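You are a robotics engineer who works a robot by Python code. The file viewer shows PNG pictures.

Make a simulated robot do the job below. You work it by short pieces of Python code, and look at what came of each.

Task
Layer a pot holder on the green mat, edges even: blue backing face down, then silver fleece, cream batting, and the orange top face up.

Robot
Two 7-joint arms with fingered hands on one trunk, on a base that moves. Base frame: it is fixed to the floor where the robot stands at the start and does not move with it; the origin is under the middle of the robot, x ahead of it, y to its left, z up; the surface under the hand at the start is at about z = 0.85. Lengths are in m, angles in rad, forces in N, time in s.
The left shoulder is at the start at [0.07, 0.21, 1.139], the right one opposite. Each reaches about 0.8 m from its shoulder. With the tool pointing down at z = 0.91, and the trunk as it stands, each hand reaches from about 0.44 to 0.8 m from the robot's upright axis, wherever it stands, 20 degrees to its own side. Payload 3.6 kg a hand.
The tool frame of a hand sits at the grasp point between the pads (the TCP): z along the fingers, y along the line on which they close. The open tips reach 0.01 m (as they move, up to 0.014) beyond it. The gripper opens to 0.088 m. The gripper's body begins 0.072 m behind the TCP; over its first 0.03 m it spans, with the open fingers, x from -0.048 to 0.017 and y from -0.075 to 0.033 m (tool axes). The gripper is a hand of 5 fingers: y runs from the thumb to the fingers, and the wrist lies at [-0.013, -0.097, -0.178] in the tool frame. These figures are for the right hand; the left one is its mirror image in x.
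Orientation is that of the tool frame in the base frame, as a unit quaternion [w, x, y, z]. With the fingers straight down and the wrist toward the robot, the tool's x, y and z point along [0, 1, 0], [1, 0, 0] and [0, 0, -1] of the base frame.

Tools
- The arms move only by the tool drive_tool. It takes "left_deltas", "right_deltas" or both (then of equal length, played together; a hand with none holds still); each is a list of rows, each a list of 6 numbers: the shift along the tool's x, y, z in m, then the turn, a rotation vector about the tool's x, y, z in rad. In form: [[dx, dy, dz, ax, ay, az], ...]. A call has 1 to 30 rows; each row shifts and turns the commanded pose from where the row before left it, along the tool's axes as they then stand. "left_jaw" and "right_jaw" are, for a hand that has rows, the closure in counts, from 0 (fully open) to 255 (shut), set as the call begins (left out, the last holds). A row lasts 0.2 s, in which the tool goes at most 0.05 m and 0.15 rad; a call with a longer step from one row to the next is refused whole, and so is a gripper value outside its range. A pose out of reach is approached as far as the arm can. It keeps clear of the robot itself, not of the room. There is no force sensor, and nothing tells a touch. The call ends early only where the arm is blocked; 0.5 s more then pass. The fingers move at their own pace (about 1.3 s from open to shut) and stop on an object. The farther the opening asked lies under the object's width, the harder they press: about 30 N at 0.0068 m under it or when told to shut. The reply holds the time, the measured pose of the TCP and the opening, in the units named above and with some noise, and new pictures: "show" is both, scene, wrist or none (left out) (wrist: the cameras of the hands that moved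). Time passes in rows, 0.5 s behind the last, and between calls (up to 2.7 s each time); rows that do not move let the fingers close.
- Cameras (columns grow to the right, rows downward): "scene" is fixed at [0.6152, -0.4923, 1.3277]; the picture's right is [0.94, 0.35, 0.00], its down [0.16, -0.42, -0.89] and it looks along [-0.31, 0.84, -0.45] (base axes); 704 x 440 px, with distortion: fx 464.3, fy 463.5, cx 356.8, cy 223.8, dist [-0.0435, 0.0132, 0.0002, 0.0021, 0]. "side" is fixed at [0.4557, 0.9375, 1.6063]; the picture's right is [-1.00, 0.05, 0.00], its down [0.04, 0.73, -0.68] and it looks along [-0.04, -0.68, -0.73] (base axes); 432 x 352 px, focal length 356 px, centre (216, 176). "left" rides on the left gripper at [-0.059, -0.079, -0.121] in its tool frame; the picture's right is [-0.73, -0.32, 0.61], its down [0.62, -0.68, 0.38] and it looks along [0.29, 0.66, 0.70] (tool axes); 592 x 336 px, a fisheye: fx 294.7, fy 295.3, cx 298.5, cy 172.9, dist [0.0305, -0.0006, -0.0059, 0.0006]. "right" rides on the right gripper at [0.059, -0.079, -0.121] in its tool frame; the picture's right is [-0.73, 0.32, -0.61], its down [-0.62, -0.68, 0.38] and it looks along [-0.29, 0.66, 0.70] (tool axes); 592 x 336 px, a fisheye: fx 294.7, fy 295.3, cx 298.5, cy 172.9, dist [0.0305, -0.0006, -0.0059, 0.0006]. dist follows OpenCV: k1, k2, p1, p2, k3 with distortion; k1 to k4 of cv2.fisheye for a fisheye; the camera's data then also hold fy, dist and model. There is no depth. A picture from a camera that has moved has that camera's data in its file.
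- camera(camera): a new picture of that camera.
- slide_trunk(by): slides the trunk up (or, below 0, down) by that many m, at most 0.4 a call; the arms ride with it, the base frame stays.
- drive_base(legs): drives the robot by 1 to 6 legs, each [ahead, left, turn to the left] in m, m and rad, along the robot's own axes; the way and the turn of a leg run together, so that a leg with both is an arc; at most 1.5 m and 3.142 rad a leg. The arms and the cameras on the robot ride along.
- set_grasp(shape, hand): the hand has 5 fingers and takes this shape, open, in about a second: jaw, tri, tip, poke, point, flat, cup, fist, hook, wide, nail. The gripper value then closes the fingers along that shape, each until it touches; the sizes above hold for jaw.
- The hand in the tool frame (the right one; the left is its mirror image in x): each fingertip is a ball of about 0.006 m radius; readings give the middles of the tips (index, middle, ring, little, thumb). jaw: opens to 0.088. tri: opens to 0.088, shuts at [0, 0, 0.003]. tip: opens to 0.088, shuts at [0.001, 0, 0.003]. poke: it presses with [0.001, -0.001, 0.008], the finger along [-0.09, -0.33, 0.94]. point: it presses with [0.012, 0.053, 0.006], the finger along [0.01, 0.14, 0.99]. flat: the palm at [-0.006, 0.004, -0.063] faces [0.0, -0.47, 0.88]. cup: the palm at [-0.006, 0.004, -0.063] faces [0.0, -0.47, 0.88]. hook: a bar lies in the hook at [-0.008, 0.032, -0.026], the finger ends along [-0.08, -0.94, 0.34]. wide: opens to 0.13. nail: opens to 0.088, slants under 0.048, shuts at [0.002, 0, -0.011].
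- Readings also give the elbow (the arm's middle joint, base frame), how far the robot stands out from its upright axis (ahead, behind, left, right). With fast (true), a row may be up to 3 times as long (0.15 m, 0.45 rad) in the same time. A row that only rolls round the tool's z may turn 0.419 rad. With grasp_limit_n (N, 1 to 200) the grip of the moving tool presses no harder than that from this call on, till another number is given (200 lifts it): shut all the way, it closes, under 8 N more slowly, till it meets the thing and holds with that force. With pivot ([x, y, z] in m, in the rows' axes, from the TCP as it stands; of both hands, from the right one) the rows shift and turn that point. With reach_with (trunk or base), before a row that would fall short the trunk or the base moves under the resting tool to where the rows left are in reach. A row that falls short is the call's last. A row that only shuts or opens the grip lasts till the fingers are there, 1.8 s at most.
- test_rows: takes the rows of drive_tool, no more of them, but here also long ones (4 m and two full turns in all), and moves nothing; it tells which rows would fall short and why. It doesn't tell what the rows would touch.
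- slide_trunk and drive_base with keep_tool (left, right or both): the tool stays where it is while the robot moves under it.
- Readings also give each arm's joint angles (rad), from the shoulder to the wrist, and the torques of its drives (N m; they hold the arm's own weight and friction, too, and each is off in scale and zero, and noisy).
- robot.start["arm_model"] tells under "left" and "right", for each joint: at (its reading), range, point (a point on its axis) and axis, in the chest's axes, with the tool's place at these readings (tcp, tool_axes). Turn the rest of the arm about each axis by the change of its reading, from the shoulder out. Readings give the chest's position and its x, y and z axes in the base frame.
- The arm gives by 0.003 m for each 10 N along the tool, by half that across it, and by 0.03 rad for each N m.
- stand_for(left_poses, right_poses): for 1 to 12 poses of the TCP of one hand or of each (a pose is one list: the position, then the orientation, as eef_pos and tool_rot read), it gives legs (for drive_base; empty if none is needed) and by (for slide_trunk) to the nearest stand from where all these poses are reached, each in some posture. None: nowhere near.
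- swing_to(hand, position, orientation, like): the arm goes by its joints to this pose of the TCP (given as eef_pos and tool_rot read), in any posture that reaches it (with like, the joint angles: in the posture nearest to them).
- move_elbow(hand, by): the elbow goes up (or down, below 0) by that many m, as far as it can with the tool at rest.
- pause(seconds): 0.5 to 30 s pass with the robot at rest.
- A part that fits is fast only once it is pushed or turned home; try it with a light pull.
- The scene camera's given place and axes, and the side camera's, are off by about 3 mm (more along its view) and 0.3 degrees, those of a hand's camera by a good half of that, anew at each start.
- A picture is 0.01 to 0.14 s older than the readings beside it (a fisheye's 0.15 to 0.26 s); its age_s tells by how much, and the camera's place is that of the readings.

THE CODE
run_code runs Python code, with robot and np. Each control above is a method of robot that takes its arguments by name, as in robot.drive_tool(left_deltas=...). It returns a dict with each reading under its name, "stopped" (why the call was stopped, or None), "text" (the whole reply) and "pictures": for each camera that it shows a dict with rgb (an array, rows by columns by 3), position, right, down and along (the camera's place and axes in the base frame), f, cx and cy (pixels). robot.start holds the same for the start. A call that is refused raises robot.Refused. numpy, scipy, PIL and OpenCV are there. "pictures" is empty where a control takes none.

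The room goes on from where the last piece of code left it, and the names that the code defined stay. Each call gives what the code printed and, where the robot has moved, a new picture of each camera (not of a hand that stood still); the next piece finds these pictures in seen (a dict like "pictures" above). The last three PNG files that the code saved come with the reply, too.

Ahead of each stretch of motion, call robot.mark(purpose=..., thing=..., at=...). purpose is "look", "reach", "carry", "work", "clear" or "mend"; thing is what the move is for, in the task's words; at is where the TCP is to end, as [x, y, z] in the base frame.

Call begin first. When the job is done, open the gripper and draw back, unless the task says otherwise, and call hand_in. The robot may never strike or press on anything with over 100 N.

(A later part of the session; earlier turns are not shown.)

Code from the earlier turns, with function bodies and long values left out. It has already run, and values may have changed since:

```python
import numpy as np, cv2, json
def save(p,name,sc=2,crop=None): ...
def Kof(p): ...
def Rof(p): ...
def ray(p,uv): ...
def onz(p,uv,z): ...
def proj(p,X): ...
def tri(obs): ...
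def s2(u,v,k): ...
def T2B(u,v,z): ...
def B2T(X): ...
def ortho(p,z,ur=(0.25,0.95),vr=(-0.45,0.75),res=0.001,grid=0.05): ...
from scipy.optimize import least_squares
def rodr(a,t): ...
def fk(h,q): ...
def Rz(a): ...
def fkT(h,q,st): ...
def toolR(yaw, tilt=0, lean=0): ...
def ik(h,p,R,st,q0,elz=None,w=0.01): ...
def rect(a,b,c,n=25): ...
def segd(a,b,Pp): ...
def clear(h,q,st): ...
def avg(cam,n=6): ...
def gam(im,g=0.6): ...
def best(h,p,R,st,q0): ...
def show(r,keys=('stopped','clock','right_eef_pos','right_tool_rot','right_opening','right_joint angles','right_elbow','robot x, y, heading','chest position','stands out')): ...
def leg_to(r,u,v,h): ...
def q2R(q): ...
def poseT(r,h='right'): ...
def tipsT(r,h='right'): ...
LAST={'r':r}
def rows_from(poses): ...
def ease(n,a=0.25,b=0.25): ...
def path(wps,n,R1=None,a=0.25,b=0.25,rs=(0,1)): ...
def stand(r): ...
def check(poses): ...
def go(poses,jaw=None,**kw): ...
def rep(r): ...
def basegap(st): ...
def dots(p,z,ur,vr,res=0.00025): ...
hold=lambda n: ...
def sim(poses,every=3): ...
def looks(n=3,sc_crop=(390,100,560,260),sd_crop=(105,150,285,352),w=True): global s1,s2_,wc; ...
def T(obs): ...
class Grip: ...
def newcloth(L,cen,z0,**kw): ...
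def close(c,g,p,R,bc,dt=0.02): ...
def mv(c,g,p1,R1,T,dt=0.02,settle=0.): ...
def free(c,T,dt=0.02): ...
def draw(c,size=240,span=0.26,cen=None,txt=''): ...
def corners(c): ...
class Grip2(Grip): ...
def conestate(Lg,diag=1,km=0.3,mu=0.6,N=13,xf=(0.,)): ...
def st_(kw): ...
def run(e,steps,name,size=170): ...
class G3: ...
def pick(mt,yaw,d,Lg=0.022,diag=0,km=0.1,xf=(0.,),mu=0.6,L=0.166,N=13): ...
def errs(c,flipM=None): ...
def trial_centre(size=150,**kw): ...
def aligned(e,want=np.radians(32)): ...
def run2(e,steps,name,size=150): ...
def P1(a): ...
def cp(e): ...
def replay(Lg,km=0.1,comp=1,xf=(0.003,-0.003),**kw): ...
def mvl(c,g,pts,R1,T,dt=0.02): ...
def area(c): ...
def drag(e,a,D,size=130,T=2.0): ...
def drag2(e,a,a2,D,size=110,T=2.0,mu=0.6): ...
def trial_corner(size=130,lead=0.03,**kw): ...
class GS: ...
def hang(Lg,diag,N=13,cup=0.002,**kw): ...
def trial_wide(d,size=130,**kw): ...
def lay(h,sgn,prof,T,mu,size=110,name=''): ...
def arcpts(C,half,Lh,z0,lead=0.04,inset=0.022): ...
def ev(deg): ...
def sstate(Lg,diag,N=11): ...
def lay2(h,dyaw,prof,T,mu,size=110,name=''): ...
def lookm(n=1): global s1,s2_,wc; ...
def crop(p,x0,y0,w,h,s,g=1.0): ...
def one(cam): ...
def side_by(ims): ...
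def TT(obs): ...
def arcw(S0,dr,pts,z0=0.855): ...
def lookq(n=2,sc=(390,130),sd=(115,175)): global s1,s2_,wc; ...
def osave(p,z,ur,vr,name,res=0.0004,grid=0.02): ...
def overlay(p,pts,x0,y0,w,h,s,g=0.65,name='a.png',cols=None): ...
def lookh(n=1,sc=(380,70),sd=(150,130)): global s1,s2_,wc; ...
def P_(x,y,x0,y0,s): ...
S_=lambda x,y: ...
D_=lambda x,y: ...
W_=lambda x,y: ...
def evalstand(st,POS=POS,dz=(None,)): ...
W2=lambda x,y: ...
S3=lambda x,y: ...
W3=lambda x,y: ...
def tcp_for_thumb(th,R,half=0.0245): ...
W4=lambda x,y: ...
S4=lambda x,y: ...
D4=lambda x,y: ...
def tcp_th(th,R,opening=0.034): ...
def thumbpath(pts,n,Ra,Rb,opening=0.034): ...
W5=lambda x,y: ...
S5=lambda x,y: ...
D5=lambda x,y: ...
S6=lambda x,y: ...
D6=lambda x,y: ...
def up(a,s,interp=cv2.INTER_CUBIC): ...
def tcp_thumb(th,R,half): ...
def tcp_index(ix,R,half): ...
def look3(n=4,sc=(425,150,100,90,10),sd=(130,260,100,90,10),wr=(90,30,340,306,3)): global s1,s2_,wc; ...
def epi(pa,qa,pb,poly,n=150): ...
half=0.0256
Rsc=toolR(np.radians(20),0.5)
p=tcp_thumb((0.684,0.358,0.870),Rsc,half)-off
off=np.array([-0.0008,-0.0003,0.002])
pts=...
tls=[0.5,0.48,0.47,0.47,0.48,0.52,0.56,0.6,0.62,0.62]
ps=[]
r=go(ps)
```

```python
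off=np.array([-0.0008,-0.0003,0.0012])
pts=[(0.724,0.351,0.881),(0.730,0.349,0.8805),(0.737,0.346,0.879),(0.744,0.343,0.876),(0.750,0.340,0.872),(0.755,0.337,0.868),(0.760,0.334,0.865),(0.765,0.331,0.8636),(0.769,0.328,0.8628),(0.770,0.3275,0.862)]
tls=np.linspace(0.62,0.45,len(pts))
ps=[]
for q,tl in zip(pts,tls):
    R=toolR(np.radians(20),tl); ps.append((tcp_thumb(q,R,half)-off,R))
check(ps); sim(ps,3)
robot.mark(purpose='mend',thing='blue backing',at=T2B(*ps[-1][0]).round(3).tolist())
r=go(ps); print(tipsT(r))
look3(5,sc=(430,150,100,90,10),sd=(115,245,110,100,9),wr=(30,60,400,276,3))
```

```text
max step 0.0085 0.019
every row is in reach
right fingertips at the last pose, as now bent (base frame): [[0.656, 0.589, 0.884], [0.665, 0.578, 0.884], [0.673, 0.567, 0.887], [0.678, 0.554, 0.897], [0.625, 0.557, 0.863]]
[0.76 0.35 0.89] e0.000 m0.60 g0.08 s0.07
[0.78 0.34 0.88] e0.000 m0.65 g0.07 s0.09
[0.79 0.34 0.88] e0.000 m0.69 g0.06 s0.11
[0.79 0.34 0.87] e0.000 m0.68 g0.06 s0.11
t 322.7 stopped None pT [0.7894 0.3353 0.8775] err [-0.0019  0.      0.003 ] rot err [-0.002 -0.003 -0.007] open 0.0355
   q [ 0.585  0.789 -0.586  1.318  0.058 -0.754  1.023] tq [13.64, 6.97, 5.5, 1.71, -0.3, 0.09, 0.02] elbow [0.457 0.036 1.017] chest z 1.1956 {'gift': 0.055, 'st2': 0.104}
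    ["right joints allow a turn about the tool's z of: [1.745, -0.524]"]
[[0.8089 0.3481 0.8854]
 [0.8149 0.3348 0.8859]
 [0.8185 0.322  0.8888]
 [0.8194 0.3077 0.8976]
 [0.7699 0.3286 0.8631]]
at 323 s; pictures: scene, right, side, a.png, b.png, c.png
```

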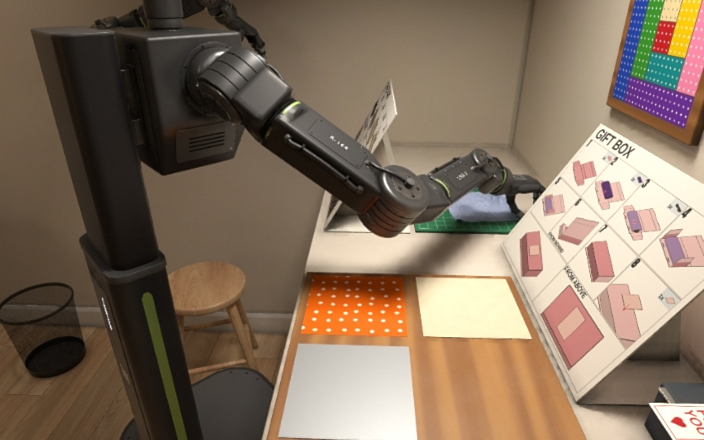

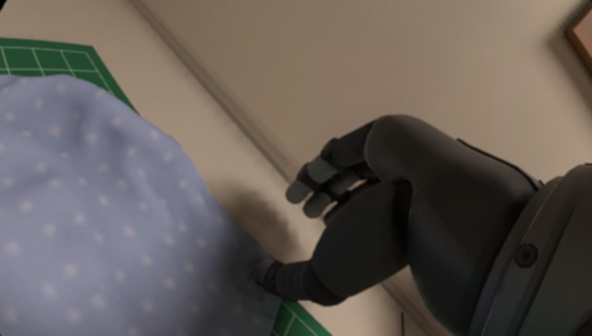

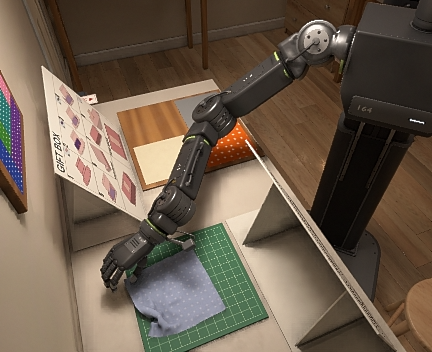

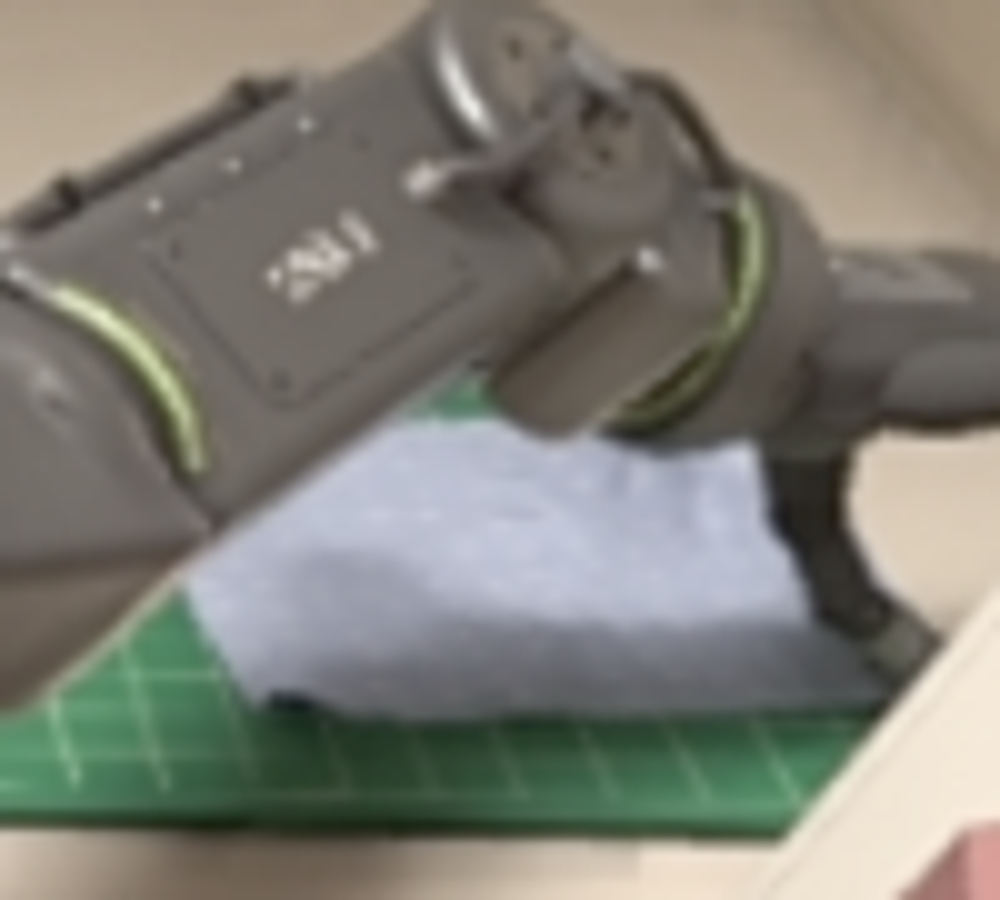

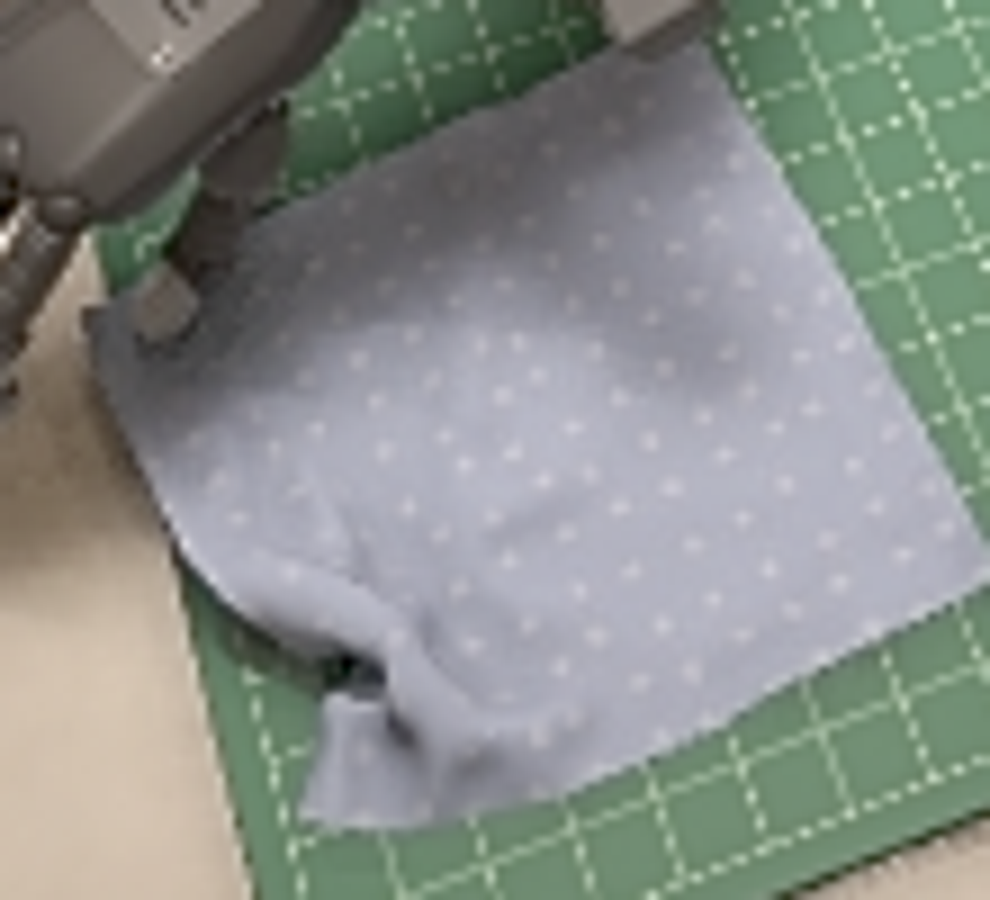

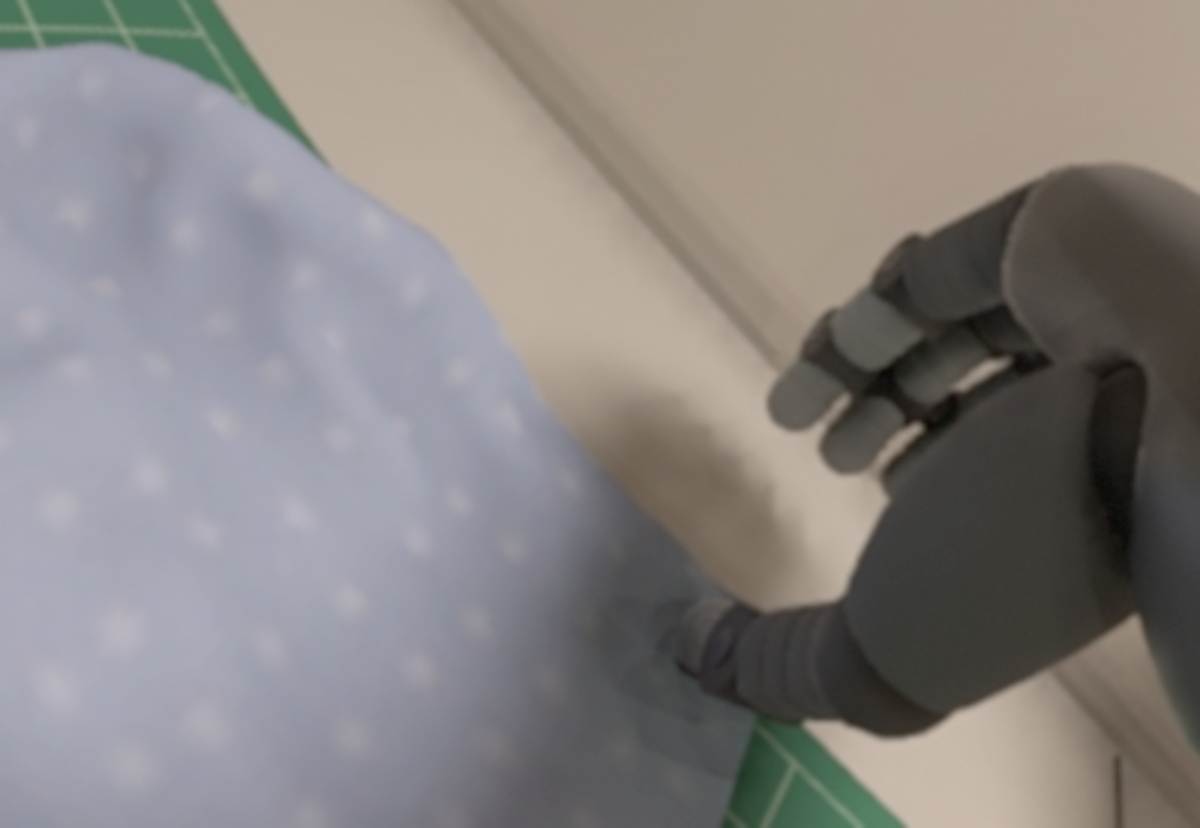

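```python
s2_=avg('side',14)
osave(s2_,0.856,(0.58,0.81),(0.27,0.51),'a.png',res=0.00025)
crop(s2_,135,300,50,45,20,0.6).save('b.png')
```

```text
at 323 s; pictures: a.png, b.png
```

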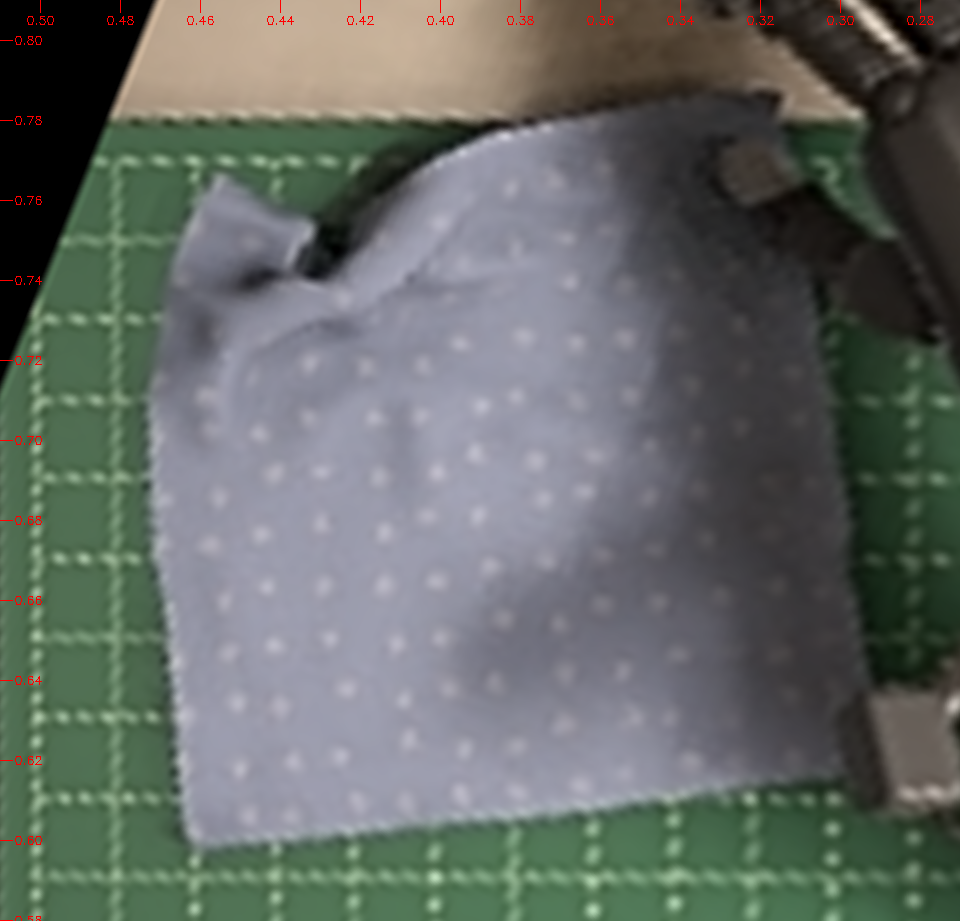

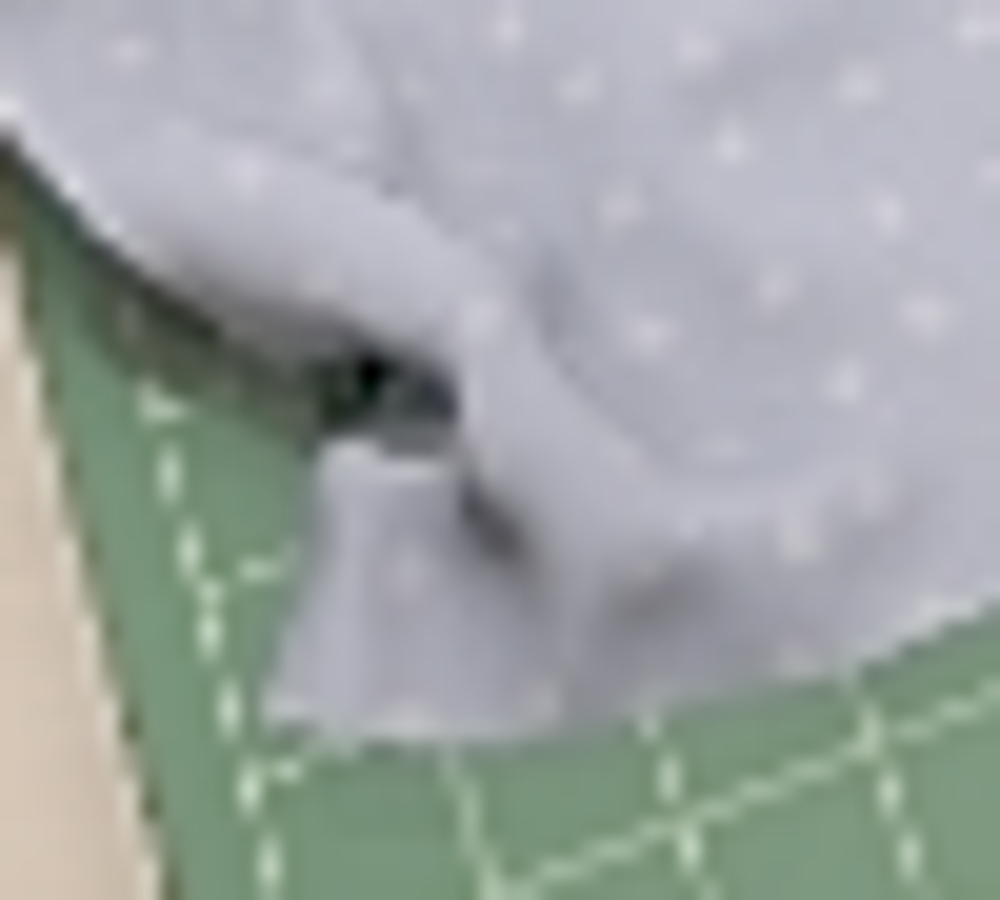

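```python
for y_,ln in ((94,0),(86,0),(94,0.1),(80,0)):
    R=toolR(np.radians(y_),0.0,ln)
    p=tcp_index((0.751,0.450,0.880),R,0.034)
    ps=path([[0.786,0.338,0.895],[0.77,0.38,0.905],p],16,R,rs=(0.1,0.95))
    print(y_,ln,p.round(3),(p+R@np.array([0,-0.034,0.003])).round(3)); check(ps); sim(ps,4)
```

```text
94 0 [0.759 0.416 0.883] [0.761 0.383 0.88 ]
max step 0.0095 0.133
right hand would fall short: row 13, 14 (row 13: the arm is stretched; short by 0.008 m and 0.122 rad; no clear posture reaches the last pose from here; it does with the base 0.1 m ahead and 0.0 to the left; it does with the tool turned by [0.209, -0.489, 0.0] rad about the base axes; with reach_with the robot looks for a place from which the rows are in reach)
right fingertips at the last pose, as now bent (base frame): [[0.57, 0.657, 0.881], [0.583, 0.662, 0.881], [0.596, 0.669, 0.884], [0.607, 0.675, 0.894], [0.594, 0.614, 0.882]]
[0.79 0.34 0.89] e0.000 m0.70 g0.06 s0.11
[0.77 0.37 0.9 ] e0.000 m0.67 g0.06 s0.11
[0.76 0.4  0.9 ] e0.003 m0.17 g0.06 s-0.01
[0.76 0.42 0.88] e0.018 m0.16 g0.07 s-0.02
86 0 [0.754 0.416 0.883] [0.752 0.382 0.88 ]
max step 0.0095 0.12
right hand would fall short: row 14 (row 14: the arm is stretched; short by 0.005 m and 0.052 rad; the last pose is in reach with the trunk moved by -0.1 m; with reach_with the robot looks for a place from which the rows are in reach)
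right fingertips at the last pose, as now bent (base frame): [[0.569, 0.656, 0.881], [0.582, 0.66, 0.881], [0.595, 0.664, 0.884], [0.608, 0.669, 0.894], [0.586, 0.61, 0.882]]
[0.79 0.34 0.89] e0.000 m0.69 g0.06 s0.11
[0.77 0.37 0.9 ] e0.000 m0.68 g0.07 s0.10
[0.76 0.4  0.9 ] e0.000 m0.39 g0.06 s0.02
[0.75 0.42 0.88] e0.009 m0.16 g0.07 s-0.02
94 0.1 [0.759 0.416 0.882] [0.761 0.383 0.879]
max step 0.0095 0.135
right hand would fall short: row 12, 13, 14 (row 12: the arm is stretched; short by 0.007 m and 0.087 rad; no clear posture reaches the last pose from here; it does with the base 0.1 m ahead and 0.0 to the left; with reach_with the robot looks for a place from which the rows are in reach)
right fingertips at the last pose, as now bent (base frame): [[0.57, 0.657, 0.881], [0.583, 0.662, 0.88], [0.596, 0.668, 0.881], [0.608, 0.675, 0.89], [0.594, 0.613, 0.881]]
[0.79 0.34 0.89] e0.000 m0.70 g0.06 s0.11
[0.77 0.37 0.9 ] e0.000 m0.64 g0.05 s0.10
[0.76 0.4  0.9 ] e0.011 m0.16 g0.05 s-0.01
[0.76 0.42 0.88] e0.027 m0.16 g0.07 s-0.01
80 0 [0.75  0.416 0.883] [0.744 0.382 0.88 ]
max step 0.0097 0.111
every row is in reach
right fingertips at the last pose, as now bent (base frame): [[0.568, 0.656, 0.881], [0.582, 0.658, 0.881], [0.595, 0.661, 0.884], [0.608, 0.664, 0.895], [0.58, 0.608, 0.882]]
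[0.79 0.34 0.89] e0.000 m0.68 g0.06 s0.11
[0.77 0.37 0.9 ] e0.000 m0.68 g0.07 s0.10
[0.76 0.4  0.9 ] e0.000 m0.40 g0.07 s0.04
[0.75 0.42 0.88] e0.003 m0.17 g0.08 s-0.02
at 323 s; pictures: scene, side
```

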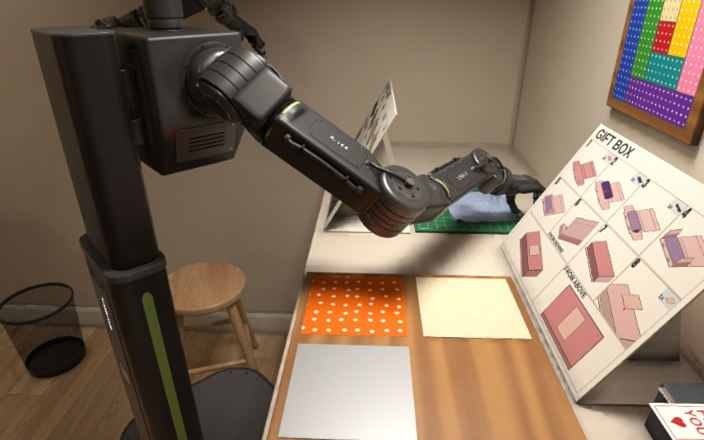

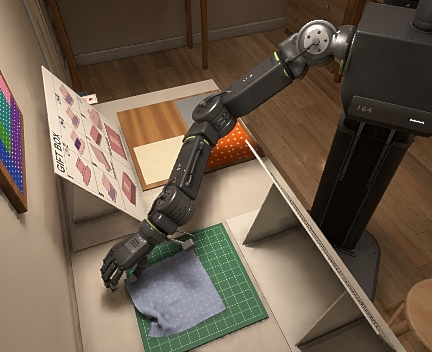

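```python
def tstep(ix,th,ln,hf):
    # orientation so that index and thumb tips are level and along the given line
    d=np.array(ix)-np.array(th); yaw=np.arctan2(d[1],d[0])
    def f(x):
        R=toolR(x[0],x[1],ln); v=R@np.array([0.0053,2*hf,0.0002]); return [np.arctan2(v[1],v[0])-yaw,v[2]-d[2]]
    x=least_squares(f,[yaw,0]).x; R=toolR(x[0],x[1],ln)
    return tcp_index(ix,R,hf),R,x
for du in (0,-0.028):
  for ln in (0,-0.2,-0.35):
    for thp in ((0.758,0.384),(0.745,0.384)):
        pA,RA,x=tstep((0.751+du,0.450,0.8625),(thp[0]+du,thp[1],0.8625),ln,0.033)
        pB=pA+RA@np.array([0,0.016,0])
        ps=path([[0.786,0.338,0.895],[0.77+du,0.38,0.905],pA+[0,0,0.015],pA],16,RA,rs=(0.1,0.9))+[(pB,RA)]
        t=robot.test_rows(right_deltas=rows_from(ps))['text'][:40]
        q=np.array(LAST['r']['right_joint angles']); st=stand(LAST['r'])
        for p_,R_ in ps[3::4]+[ps[-1]]: q,e,mg,_=best('right',p_,R_,st,q)
        print(du,ln,thp,np.degrees(x[0]).round(0),t[:24],round(e,4),round(mg,2),clear('right',q,st))
```

```text
0 0 (0.758, 0.384) 91.0 right hand would fall sh 0.0214 0.16 {'gift': np.float64(0.083), 'st2': np.float64(-0.025)}
0 0 (0.745, 0.384) 80.0 right hand would fall sh 0.0105 0.16 {'gift': np.float64(0.088), 'st2': np.float64(-0.028)}
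0 -0.2 (0.758, 0.384) 92.0 every row is in reach
ri 0.004 0.16 {'gift': np.float64(0.09), 'st2': np.float64(-0.029)}
0 -0.2 (0.745, 0.384) 80.0 every row is in reach
ri 0.0 0.52 {'gift': np.float64(0.099), 'st2': np.float64(0.012)}
0 -0.35 (0.758, 0.384) 92.0 every row is in reach
ri 0.0 0.58 {'gift': np.float64(0.092), 'st2': np.float64(0.028)}
0 -0.35 (0.745, 0.384) 81.0 every row is in reach
ri 0.0 0.65 {'gift': np.float64(0.108), 'st2': np.float64(0.042)}
-0.028 0 (0.758, 0.384) 91.0 right hand would fall sh 0.008 0.16 {'gift': np.float64(0.091), 'st2': np.float64(-0.03)}
-0.028 0 (0.745, 0.384) 80.0 every row is in reach
ri 0.0 0.4 {'gift': np.float64(0.095), 'st2': np.float64(0.002)}
-0.028 -0.2 (0.758, 0.384) 92.0 every row is in reach
ri 0.0 0.44 {'gift': np.float64(0.096), 'st2': np.float64(0.027)}
-0.028 -0.2 (0.745, 0.384) 80.0 every row is in reach
ri 0.0 0.53 {'gift': np.float64(0.109), 'st2': np.float64(0.045)}
-0.028 -0.35 (0.758, 0.384) 92.0 every row is in reach
ri 0.0 0.61 {'gift': np.float64(0.103), 'st2': np.float64(0.056)}
-0.028 -0.35 (0.745, 0.384) 81.0 every row is in reach
ri 0.0 0.64 {'gift': np.float64(0.12), 'st2': np.float64(0.058)}
at 323 s; pictures: scene, side
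```

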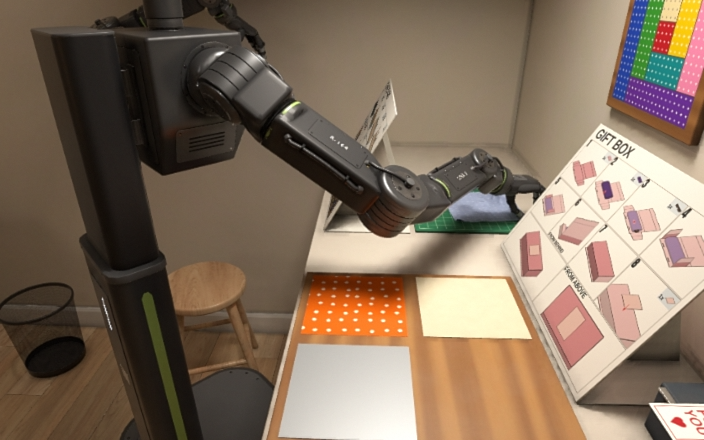

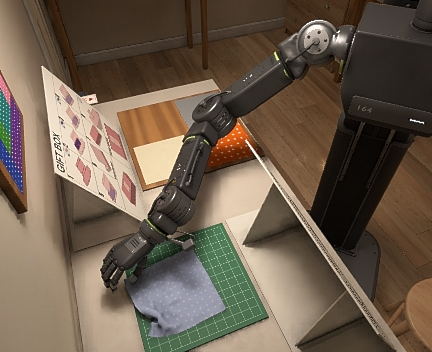

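```python
off=np.array([-0.0012,-0.0005,0.0015])
pA,RA,x=tstep((0.751,0.450,0.8625),(0.752,0.384,0.8625),-0.4,0.033)
print(np.degrees(x[0]),x[1])
ps=path([[0.787,0.338,0.893],[0.768,0.38,0.905],pA+[0,0,0.022]-off],15,RA,rs=(0.1,0.95))
check(ps); sim(ps,4)
robot.mark(purpose='mend',thing='blue backing',at=T2B(*pA).round(3).tolist())
r=go(ps,jaw=105); print(tipsT(r))
look3(5,sc=(430,150,100,90,10),sd=(115,250,110,100,9),wr=(100,60,400,276,3))
```

```text
86.70758426574103 0.03404940223378984
max step 0.01 0.125
every row is in reach
right fingertips at the last pose, as now bent (base frame): [[0.569, 0.658, 0.884], [0.582, 0.661, 0.89], [0.593, 0.665, 0.898], [0.6, 0.668, 0.912], [0.587, 0.612, 0.885]]
[0.79 0.34 0.89] e0.000 m0.69 g0.06 s0.10
[0.77 0.37 0.9 ] e0.000 m0.79 g0.09 s0.10
[0.76 0.41 0.89] e0.000 m0.66 g0.09 s0.07
[0.75 0.42 0.89] e0.000 m0.63 g0.10 s0.06
t 326.3 stopped None pT [0.7524 0.4166 0.8886] err [-0.0016 -0.0006  0.0019] rot err [ 0.001  0.004 -0.004] open 0.0526
   q [ 1.068  0.761 -1.08   1.005  1.318 -0.719 -0.752] tq [16.68, 3.7, 5.94, 1.27, 0.03, 0.41, 0.12] elbow [0.497 0.097 1.091] chest z 1.194 {'gift': 0.099, 'st2': 0.071}
    ["right joints allow a turn about the tool's z of: [2.443, -0.524]"]
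[[0.7512 0.448  0.8851]
 [0.7638 0.4478 0.8901]
 [0.7754 0.4476 0.8986]
 [0.7829 0.4479 0.9131]
 [0.7517 0.3835 0.8851]]
at 326 s; pictures: scene, right, side, a.png, b.png, c.png
```

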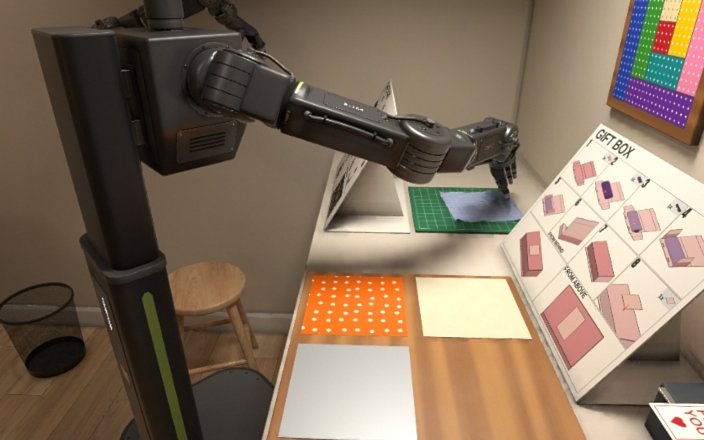

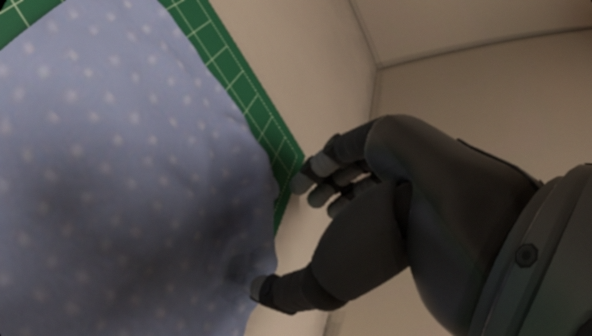

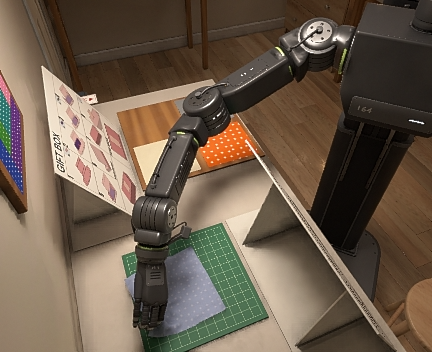

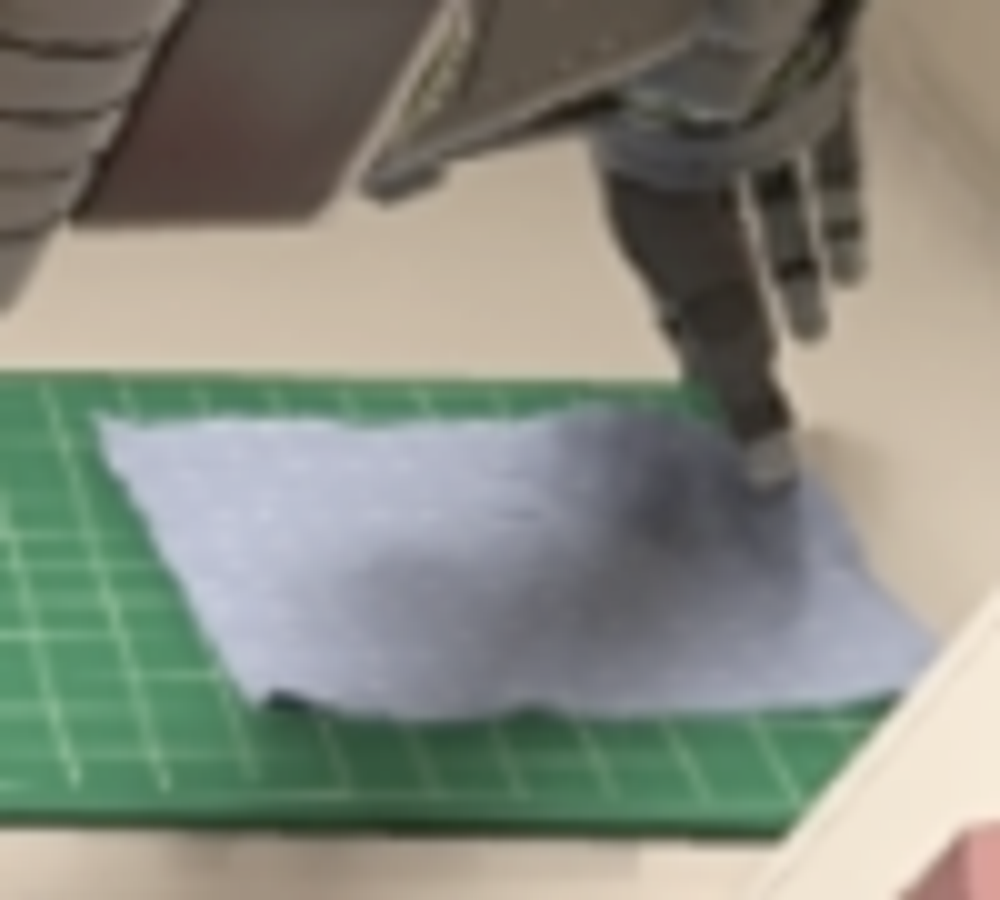

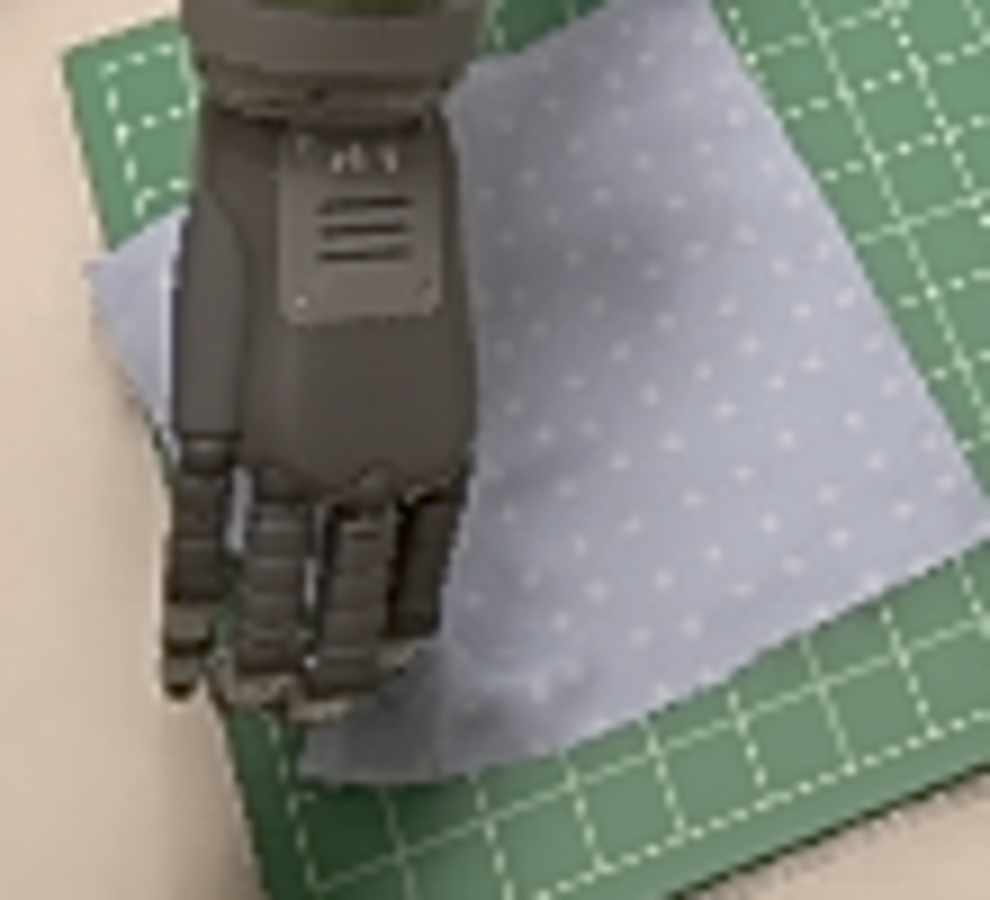

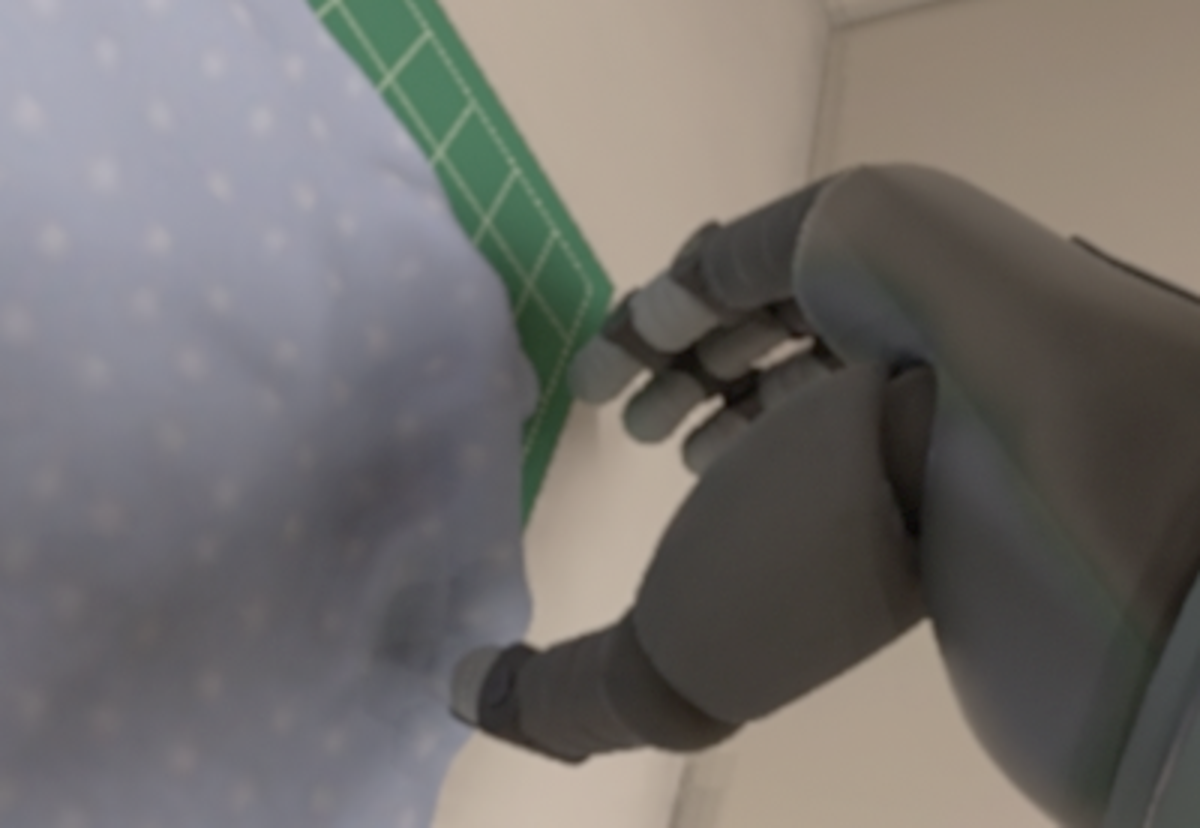

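```python
off=np.array([-0.0016,-0.0006,0.0019])
thp=np.array([0.752,0.387,0.8607])
pA,RA,x=tstep((0.7515,0.452,0.8607),thp,-0.4,0.0326)
robot.mark(purpose='mend',thing='blue backing',at=T2B(*pA).round(3).tolist())
ps=path([pA-off],5,RA,a=0.2,b=0.45)
r=go(ps+[ps[-1]]); print(tipsT(r))
ps=[]
for hf,dz in [(0.037,0),(0.043,-0.0004),(0.0475,-0.001),(0.048,-0.001)]:
    p_,R_,x=tstep((0.7515,0.387+2*hf,0.8607+dz),thp+[0,0,dz-0.0004],-0.4,hf); ps.append((p_-off,R_))
r=go(ps,jaw=12); print(tipsT(r))
look3(5,sc=(430,150,100,90,10),sd=(115,250,110,100,9),wr=(100,60,400,276,3))
```

```text
t 327.6 stopped None pT [0.7535 0.4187 0.8677] err [-0.0011 -0.001   0.0052] rot err [ 0.002 -0.004 -0.001] open 0.0522
   q [ 1.04   0.723 -1.079  0.948  1.311 -0.672 -0.777] tq [14.51, 2.6, 4.39, 0.73, 0.12, 0.15, 0.09] elbow [0.496 0.105 1.079] chest z 1.1942 {'gift': 0.095, 'st2': 0.067}
    ["right joints allow a turn about the tool's z of: [0.175, -0.524]"]
[[0.7527 0.4502 0.8642]
 [0.7654 0.4498 0.8693]
 [0.7768 0.4494 0.8779]
 [0.7842 0.4497 0.8924]
 [0.7533 0.386  0.8641]]
t 329.0 stopped None pT [0.7519 0.4334 0.8631] err [-0.0027 -0.002   0.0018] rot err [ 0.002  0.004 -0.001] open 0.0804
   q [ 1.065  0.656 -1.07   0.853  1.344 -0.686 -0.853] tq [17.21, 1.96, 4.1, 1.06, 0.08, 0.31, 0.13] elbow [0.49  0.124 1.081] chest z 1.1942 {'gift': 0.103, 'st2': 0.05}
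    ["right joints allow a turn about the tool's z of: [0.175, -0.349]"]
[[0.7504 0.48   0.8604]
 [0.7639 0.4794 0.8651]
 [0.775  0.4805 0.8737]
 [0.7812 0.4782 0.892 ]
 [0.7505 0.3823 0.8611]]
at 329 s; pictures: scene, right, side, a.png, b.png, c.png
```

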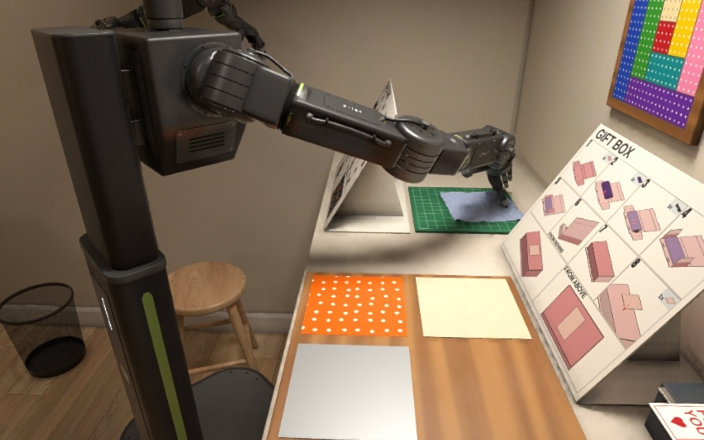

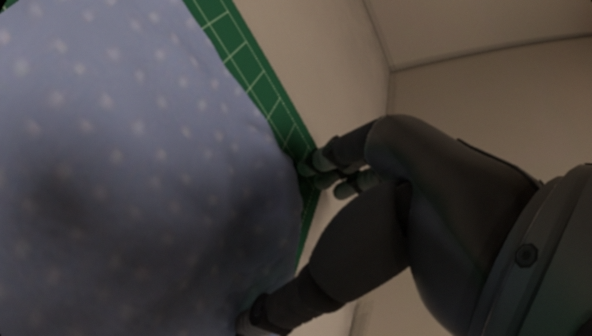

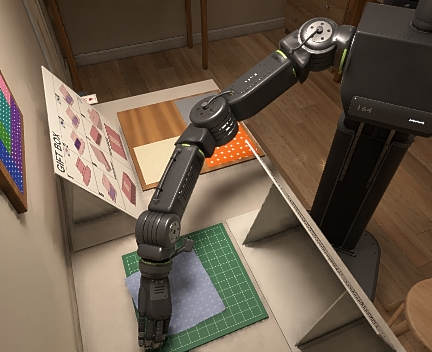

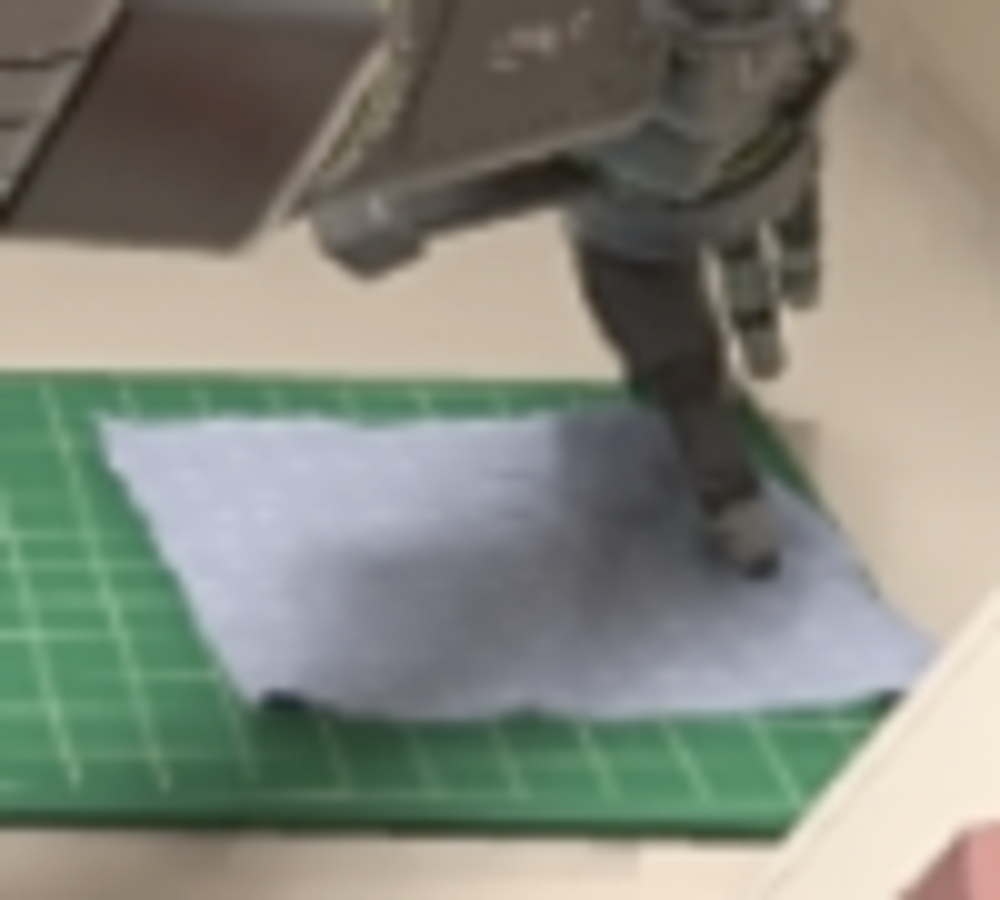

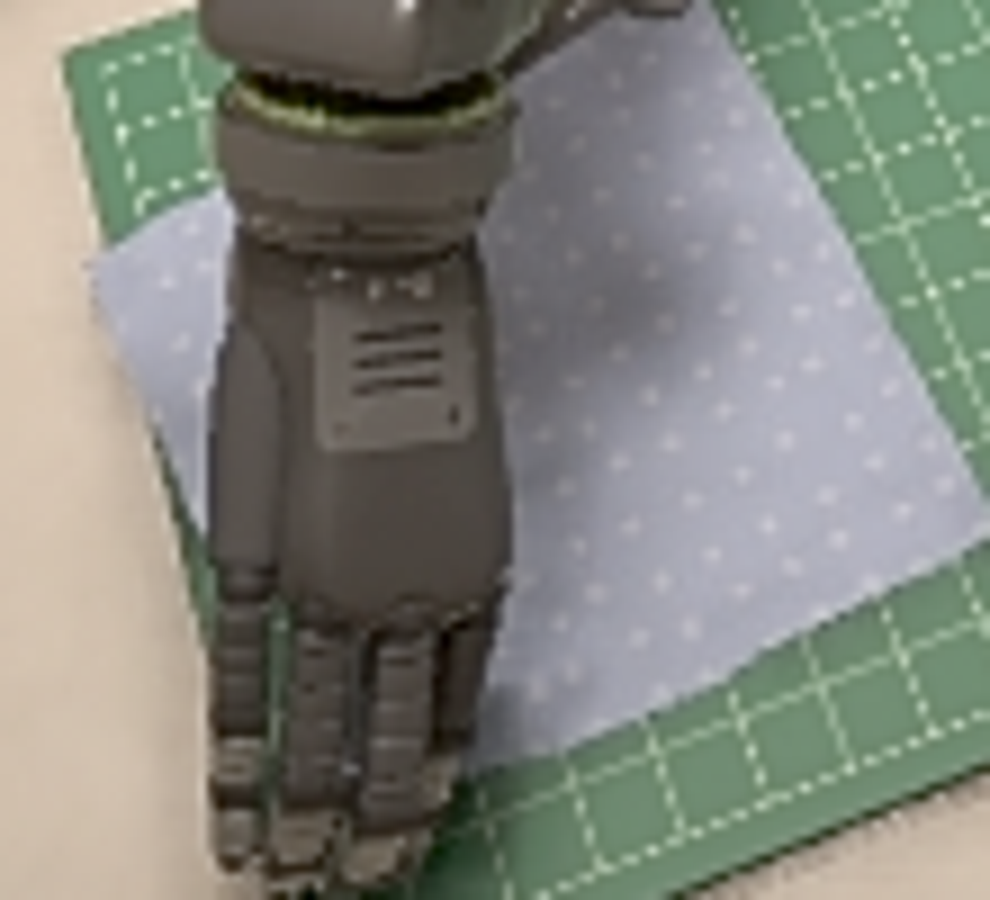

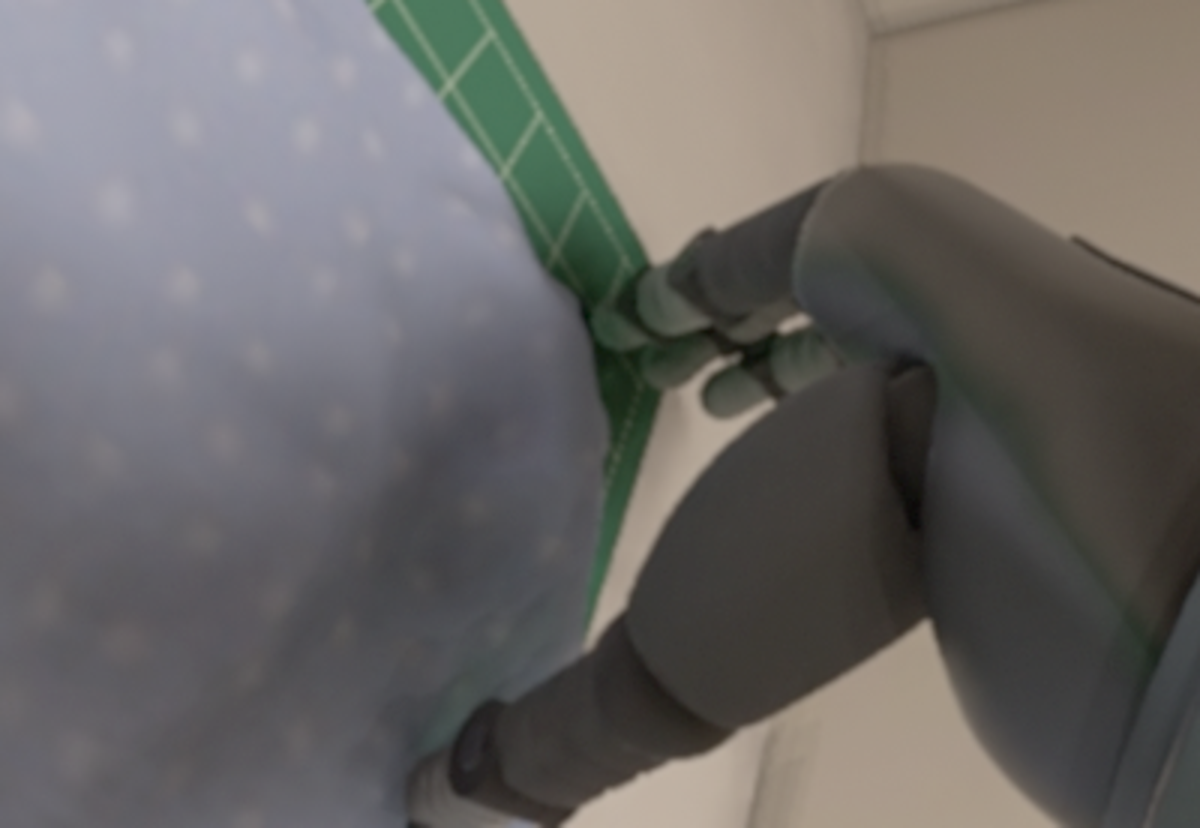

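```python
Rd=toolR(np.radians(70),0.012,0.0)
ps=path([[0.750,0.43,0.882],[0.71,0.39,0.895],[0.675,0.365,0.89]],10,Rd,rs=(0.1,0.95))
check(ps); sim(ps,3)
robot.mark(purpose='mend',thing='blue backing',at=T2B(0.675,0.365,0.866).round(3).tolist())
r=go(ps,jaw=110); print(tipsT(r))
look3(8,sc=(430,150,100,90,10),sd=(125,285,70,65,14),wr=(100,30,400,276,3))
osave(s2_,0.856,(0.58,0.81),(0.27,0.51),'c.png',res=0.00025)
```

```text
max step 0.0166 0.078
every row is in reach
right fingertips at the last pose, as now bent (base frame): [[0.517, 0.608, 0.889], [0.531, 0.608, 0.889], [0.545, 0.609, 0.892], [0.558, 0.607, 0.907], [0.521, 0.511, 0.89]]
[0.75 0.43 0.89] e0.000 m0.66 g0.10 s0.06
[0.71 0.39 0.89] e0.000 m0.58 g0.10 s0.09
[0.68 0.37 0.89] e0.000 m0.56 g0.10 s0.10
[0.68 0.37 0.89] e0.000 m0.56 g0.10 s0.10
t 331.7 stopped None pT [0.6734 0.3639 0.89  ] err [-0.0016 -0.0011  0.    ] rot err [ 0.002  0.004 -0.001] open 0.0515
   q [ 0.956  0.998 -1.059  1.391  1.368 -0.843 -0.171] tq [14.09, 5.24, 7.25, 0.99, 0.12, 0.28, 0.13] elbow [0.494 0.02  1.101] chest z 1.1973 {'gift': 0.107, 'st2': 0.093}
    ["right joints allow a turn about the tool's z of: [1.222, -0.873]"]
[[0.6789 0.3955 0.8867]
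 [0.6924 0.3904 0.8872]
 [0.7063 0.3853 0.8899]
 [0.7182 0.3828 0.9004]
 [0.6636 0.3345 0.8867]]
at 332 s; pictures: scene, right, side, a.png, b.png, c.png
```

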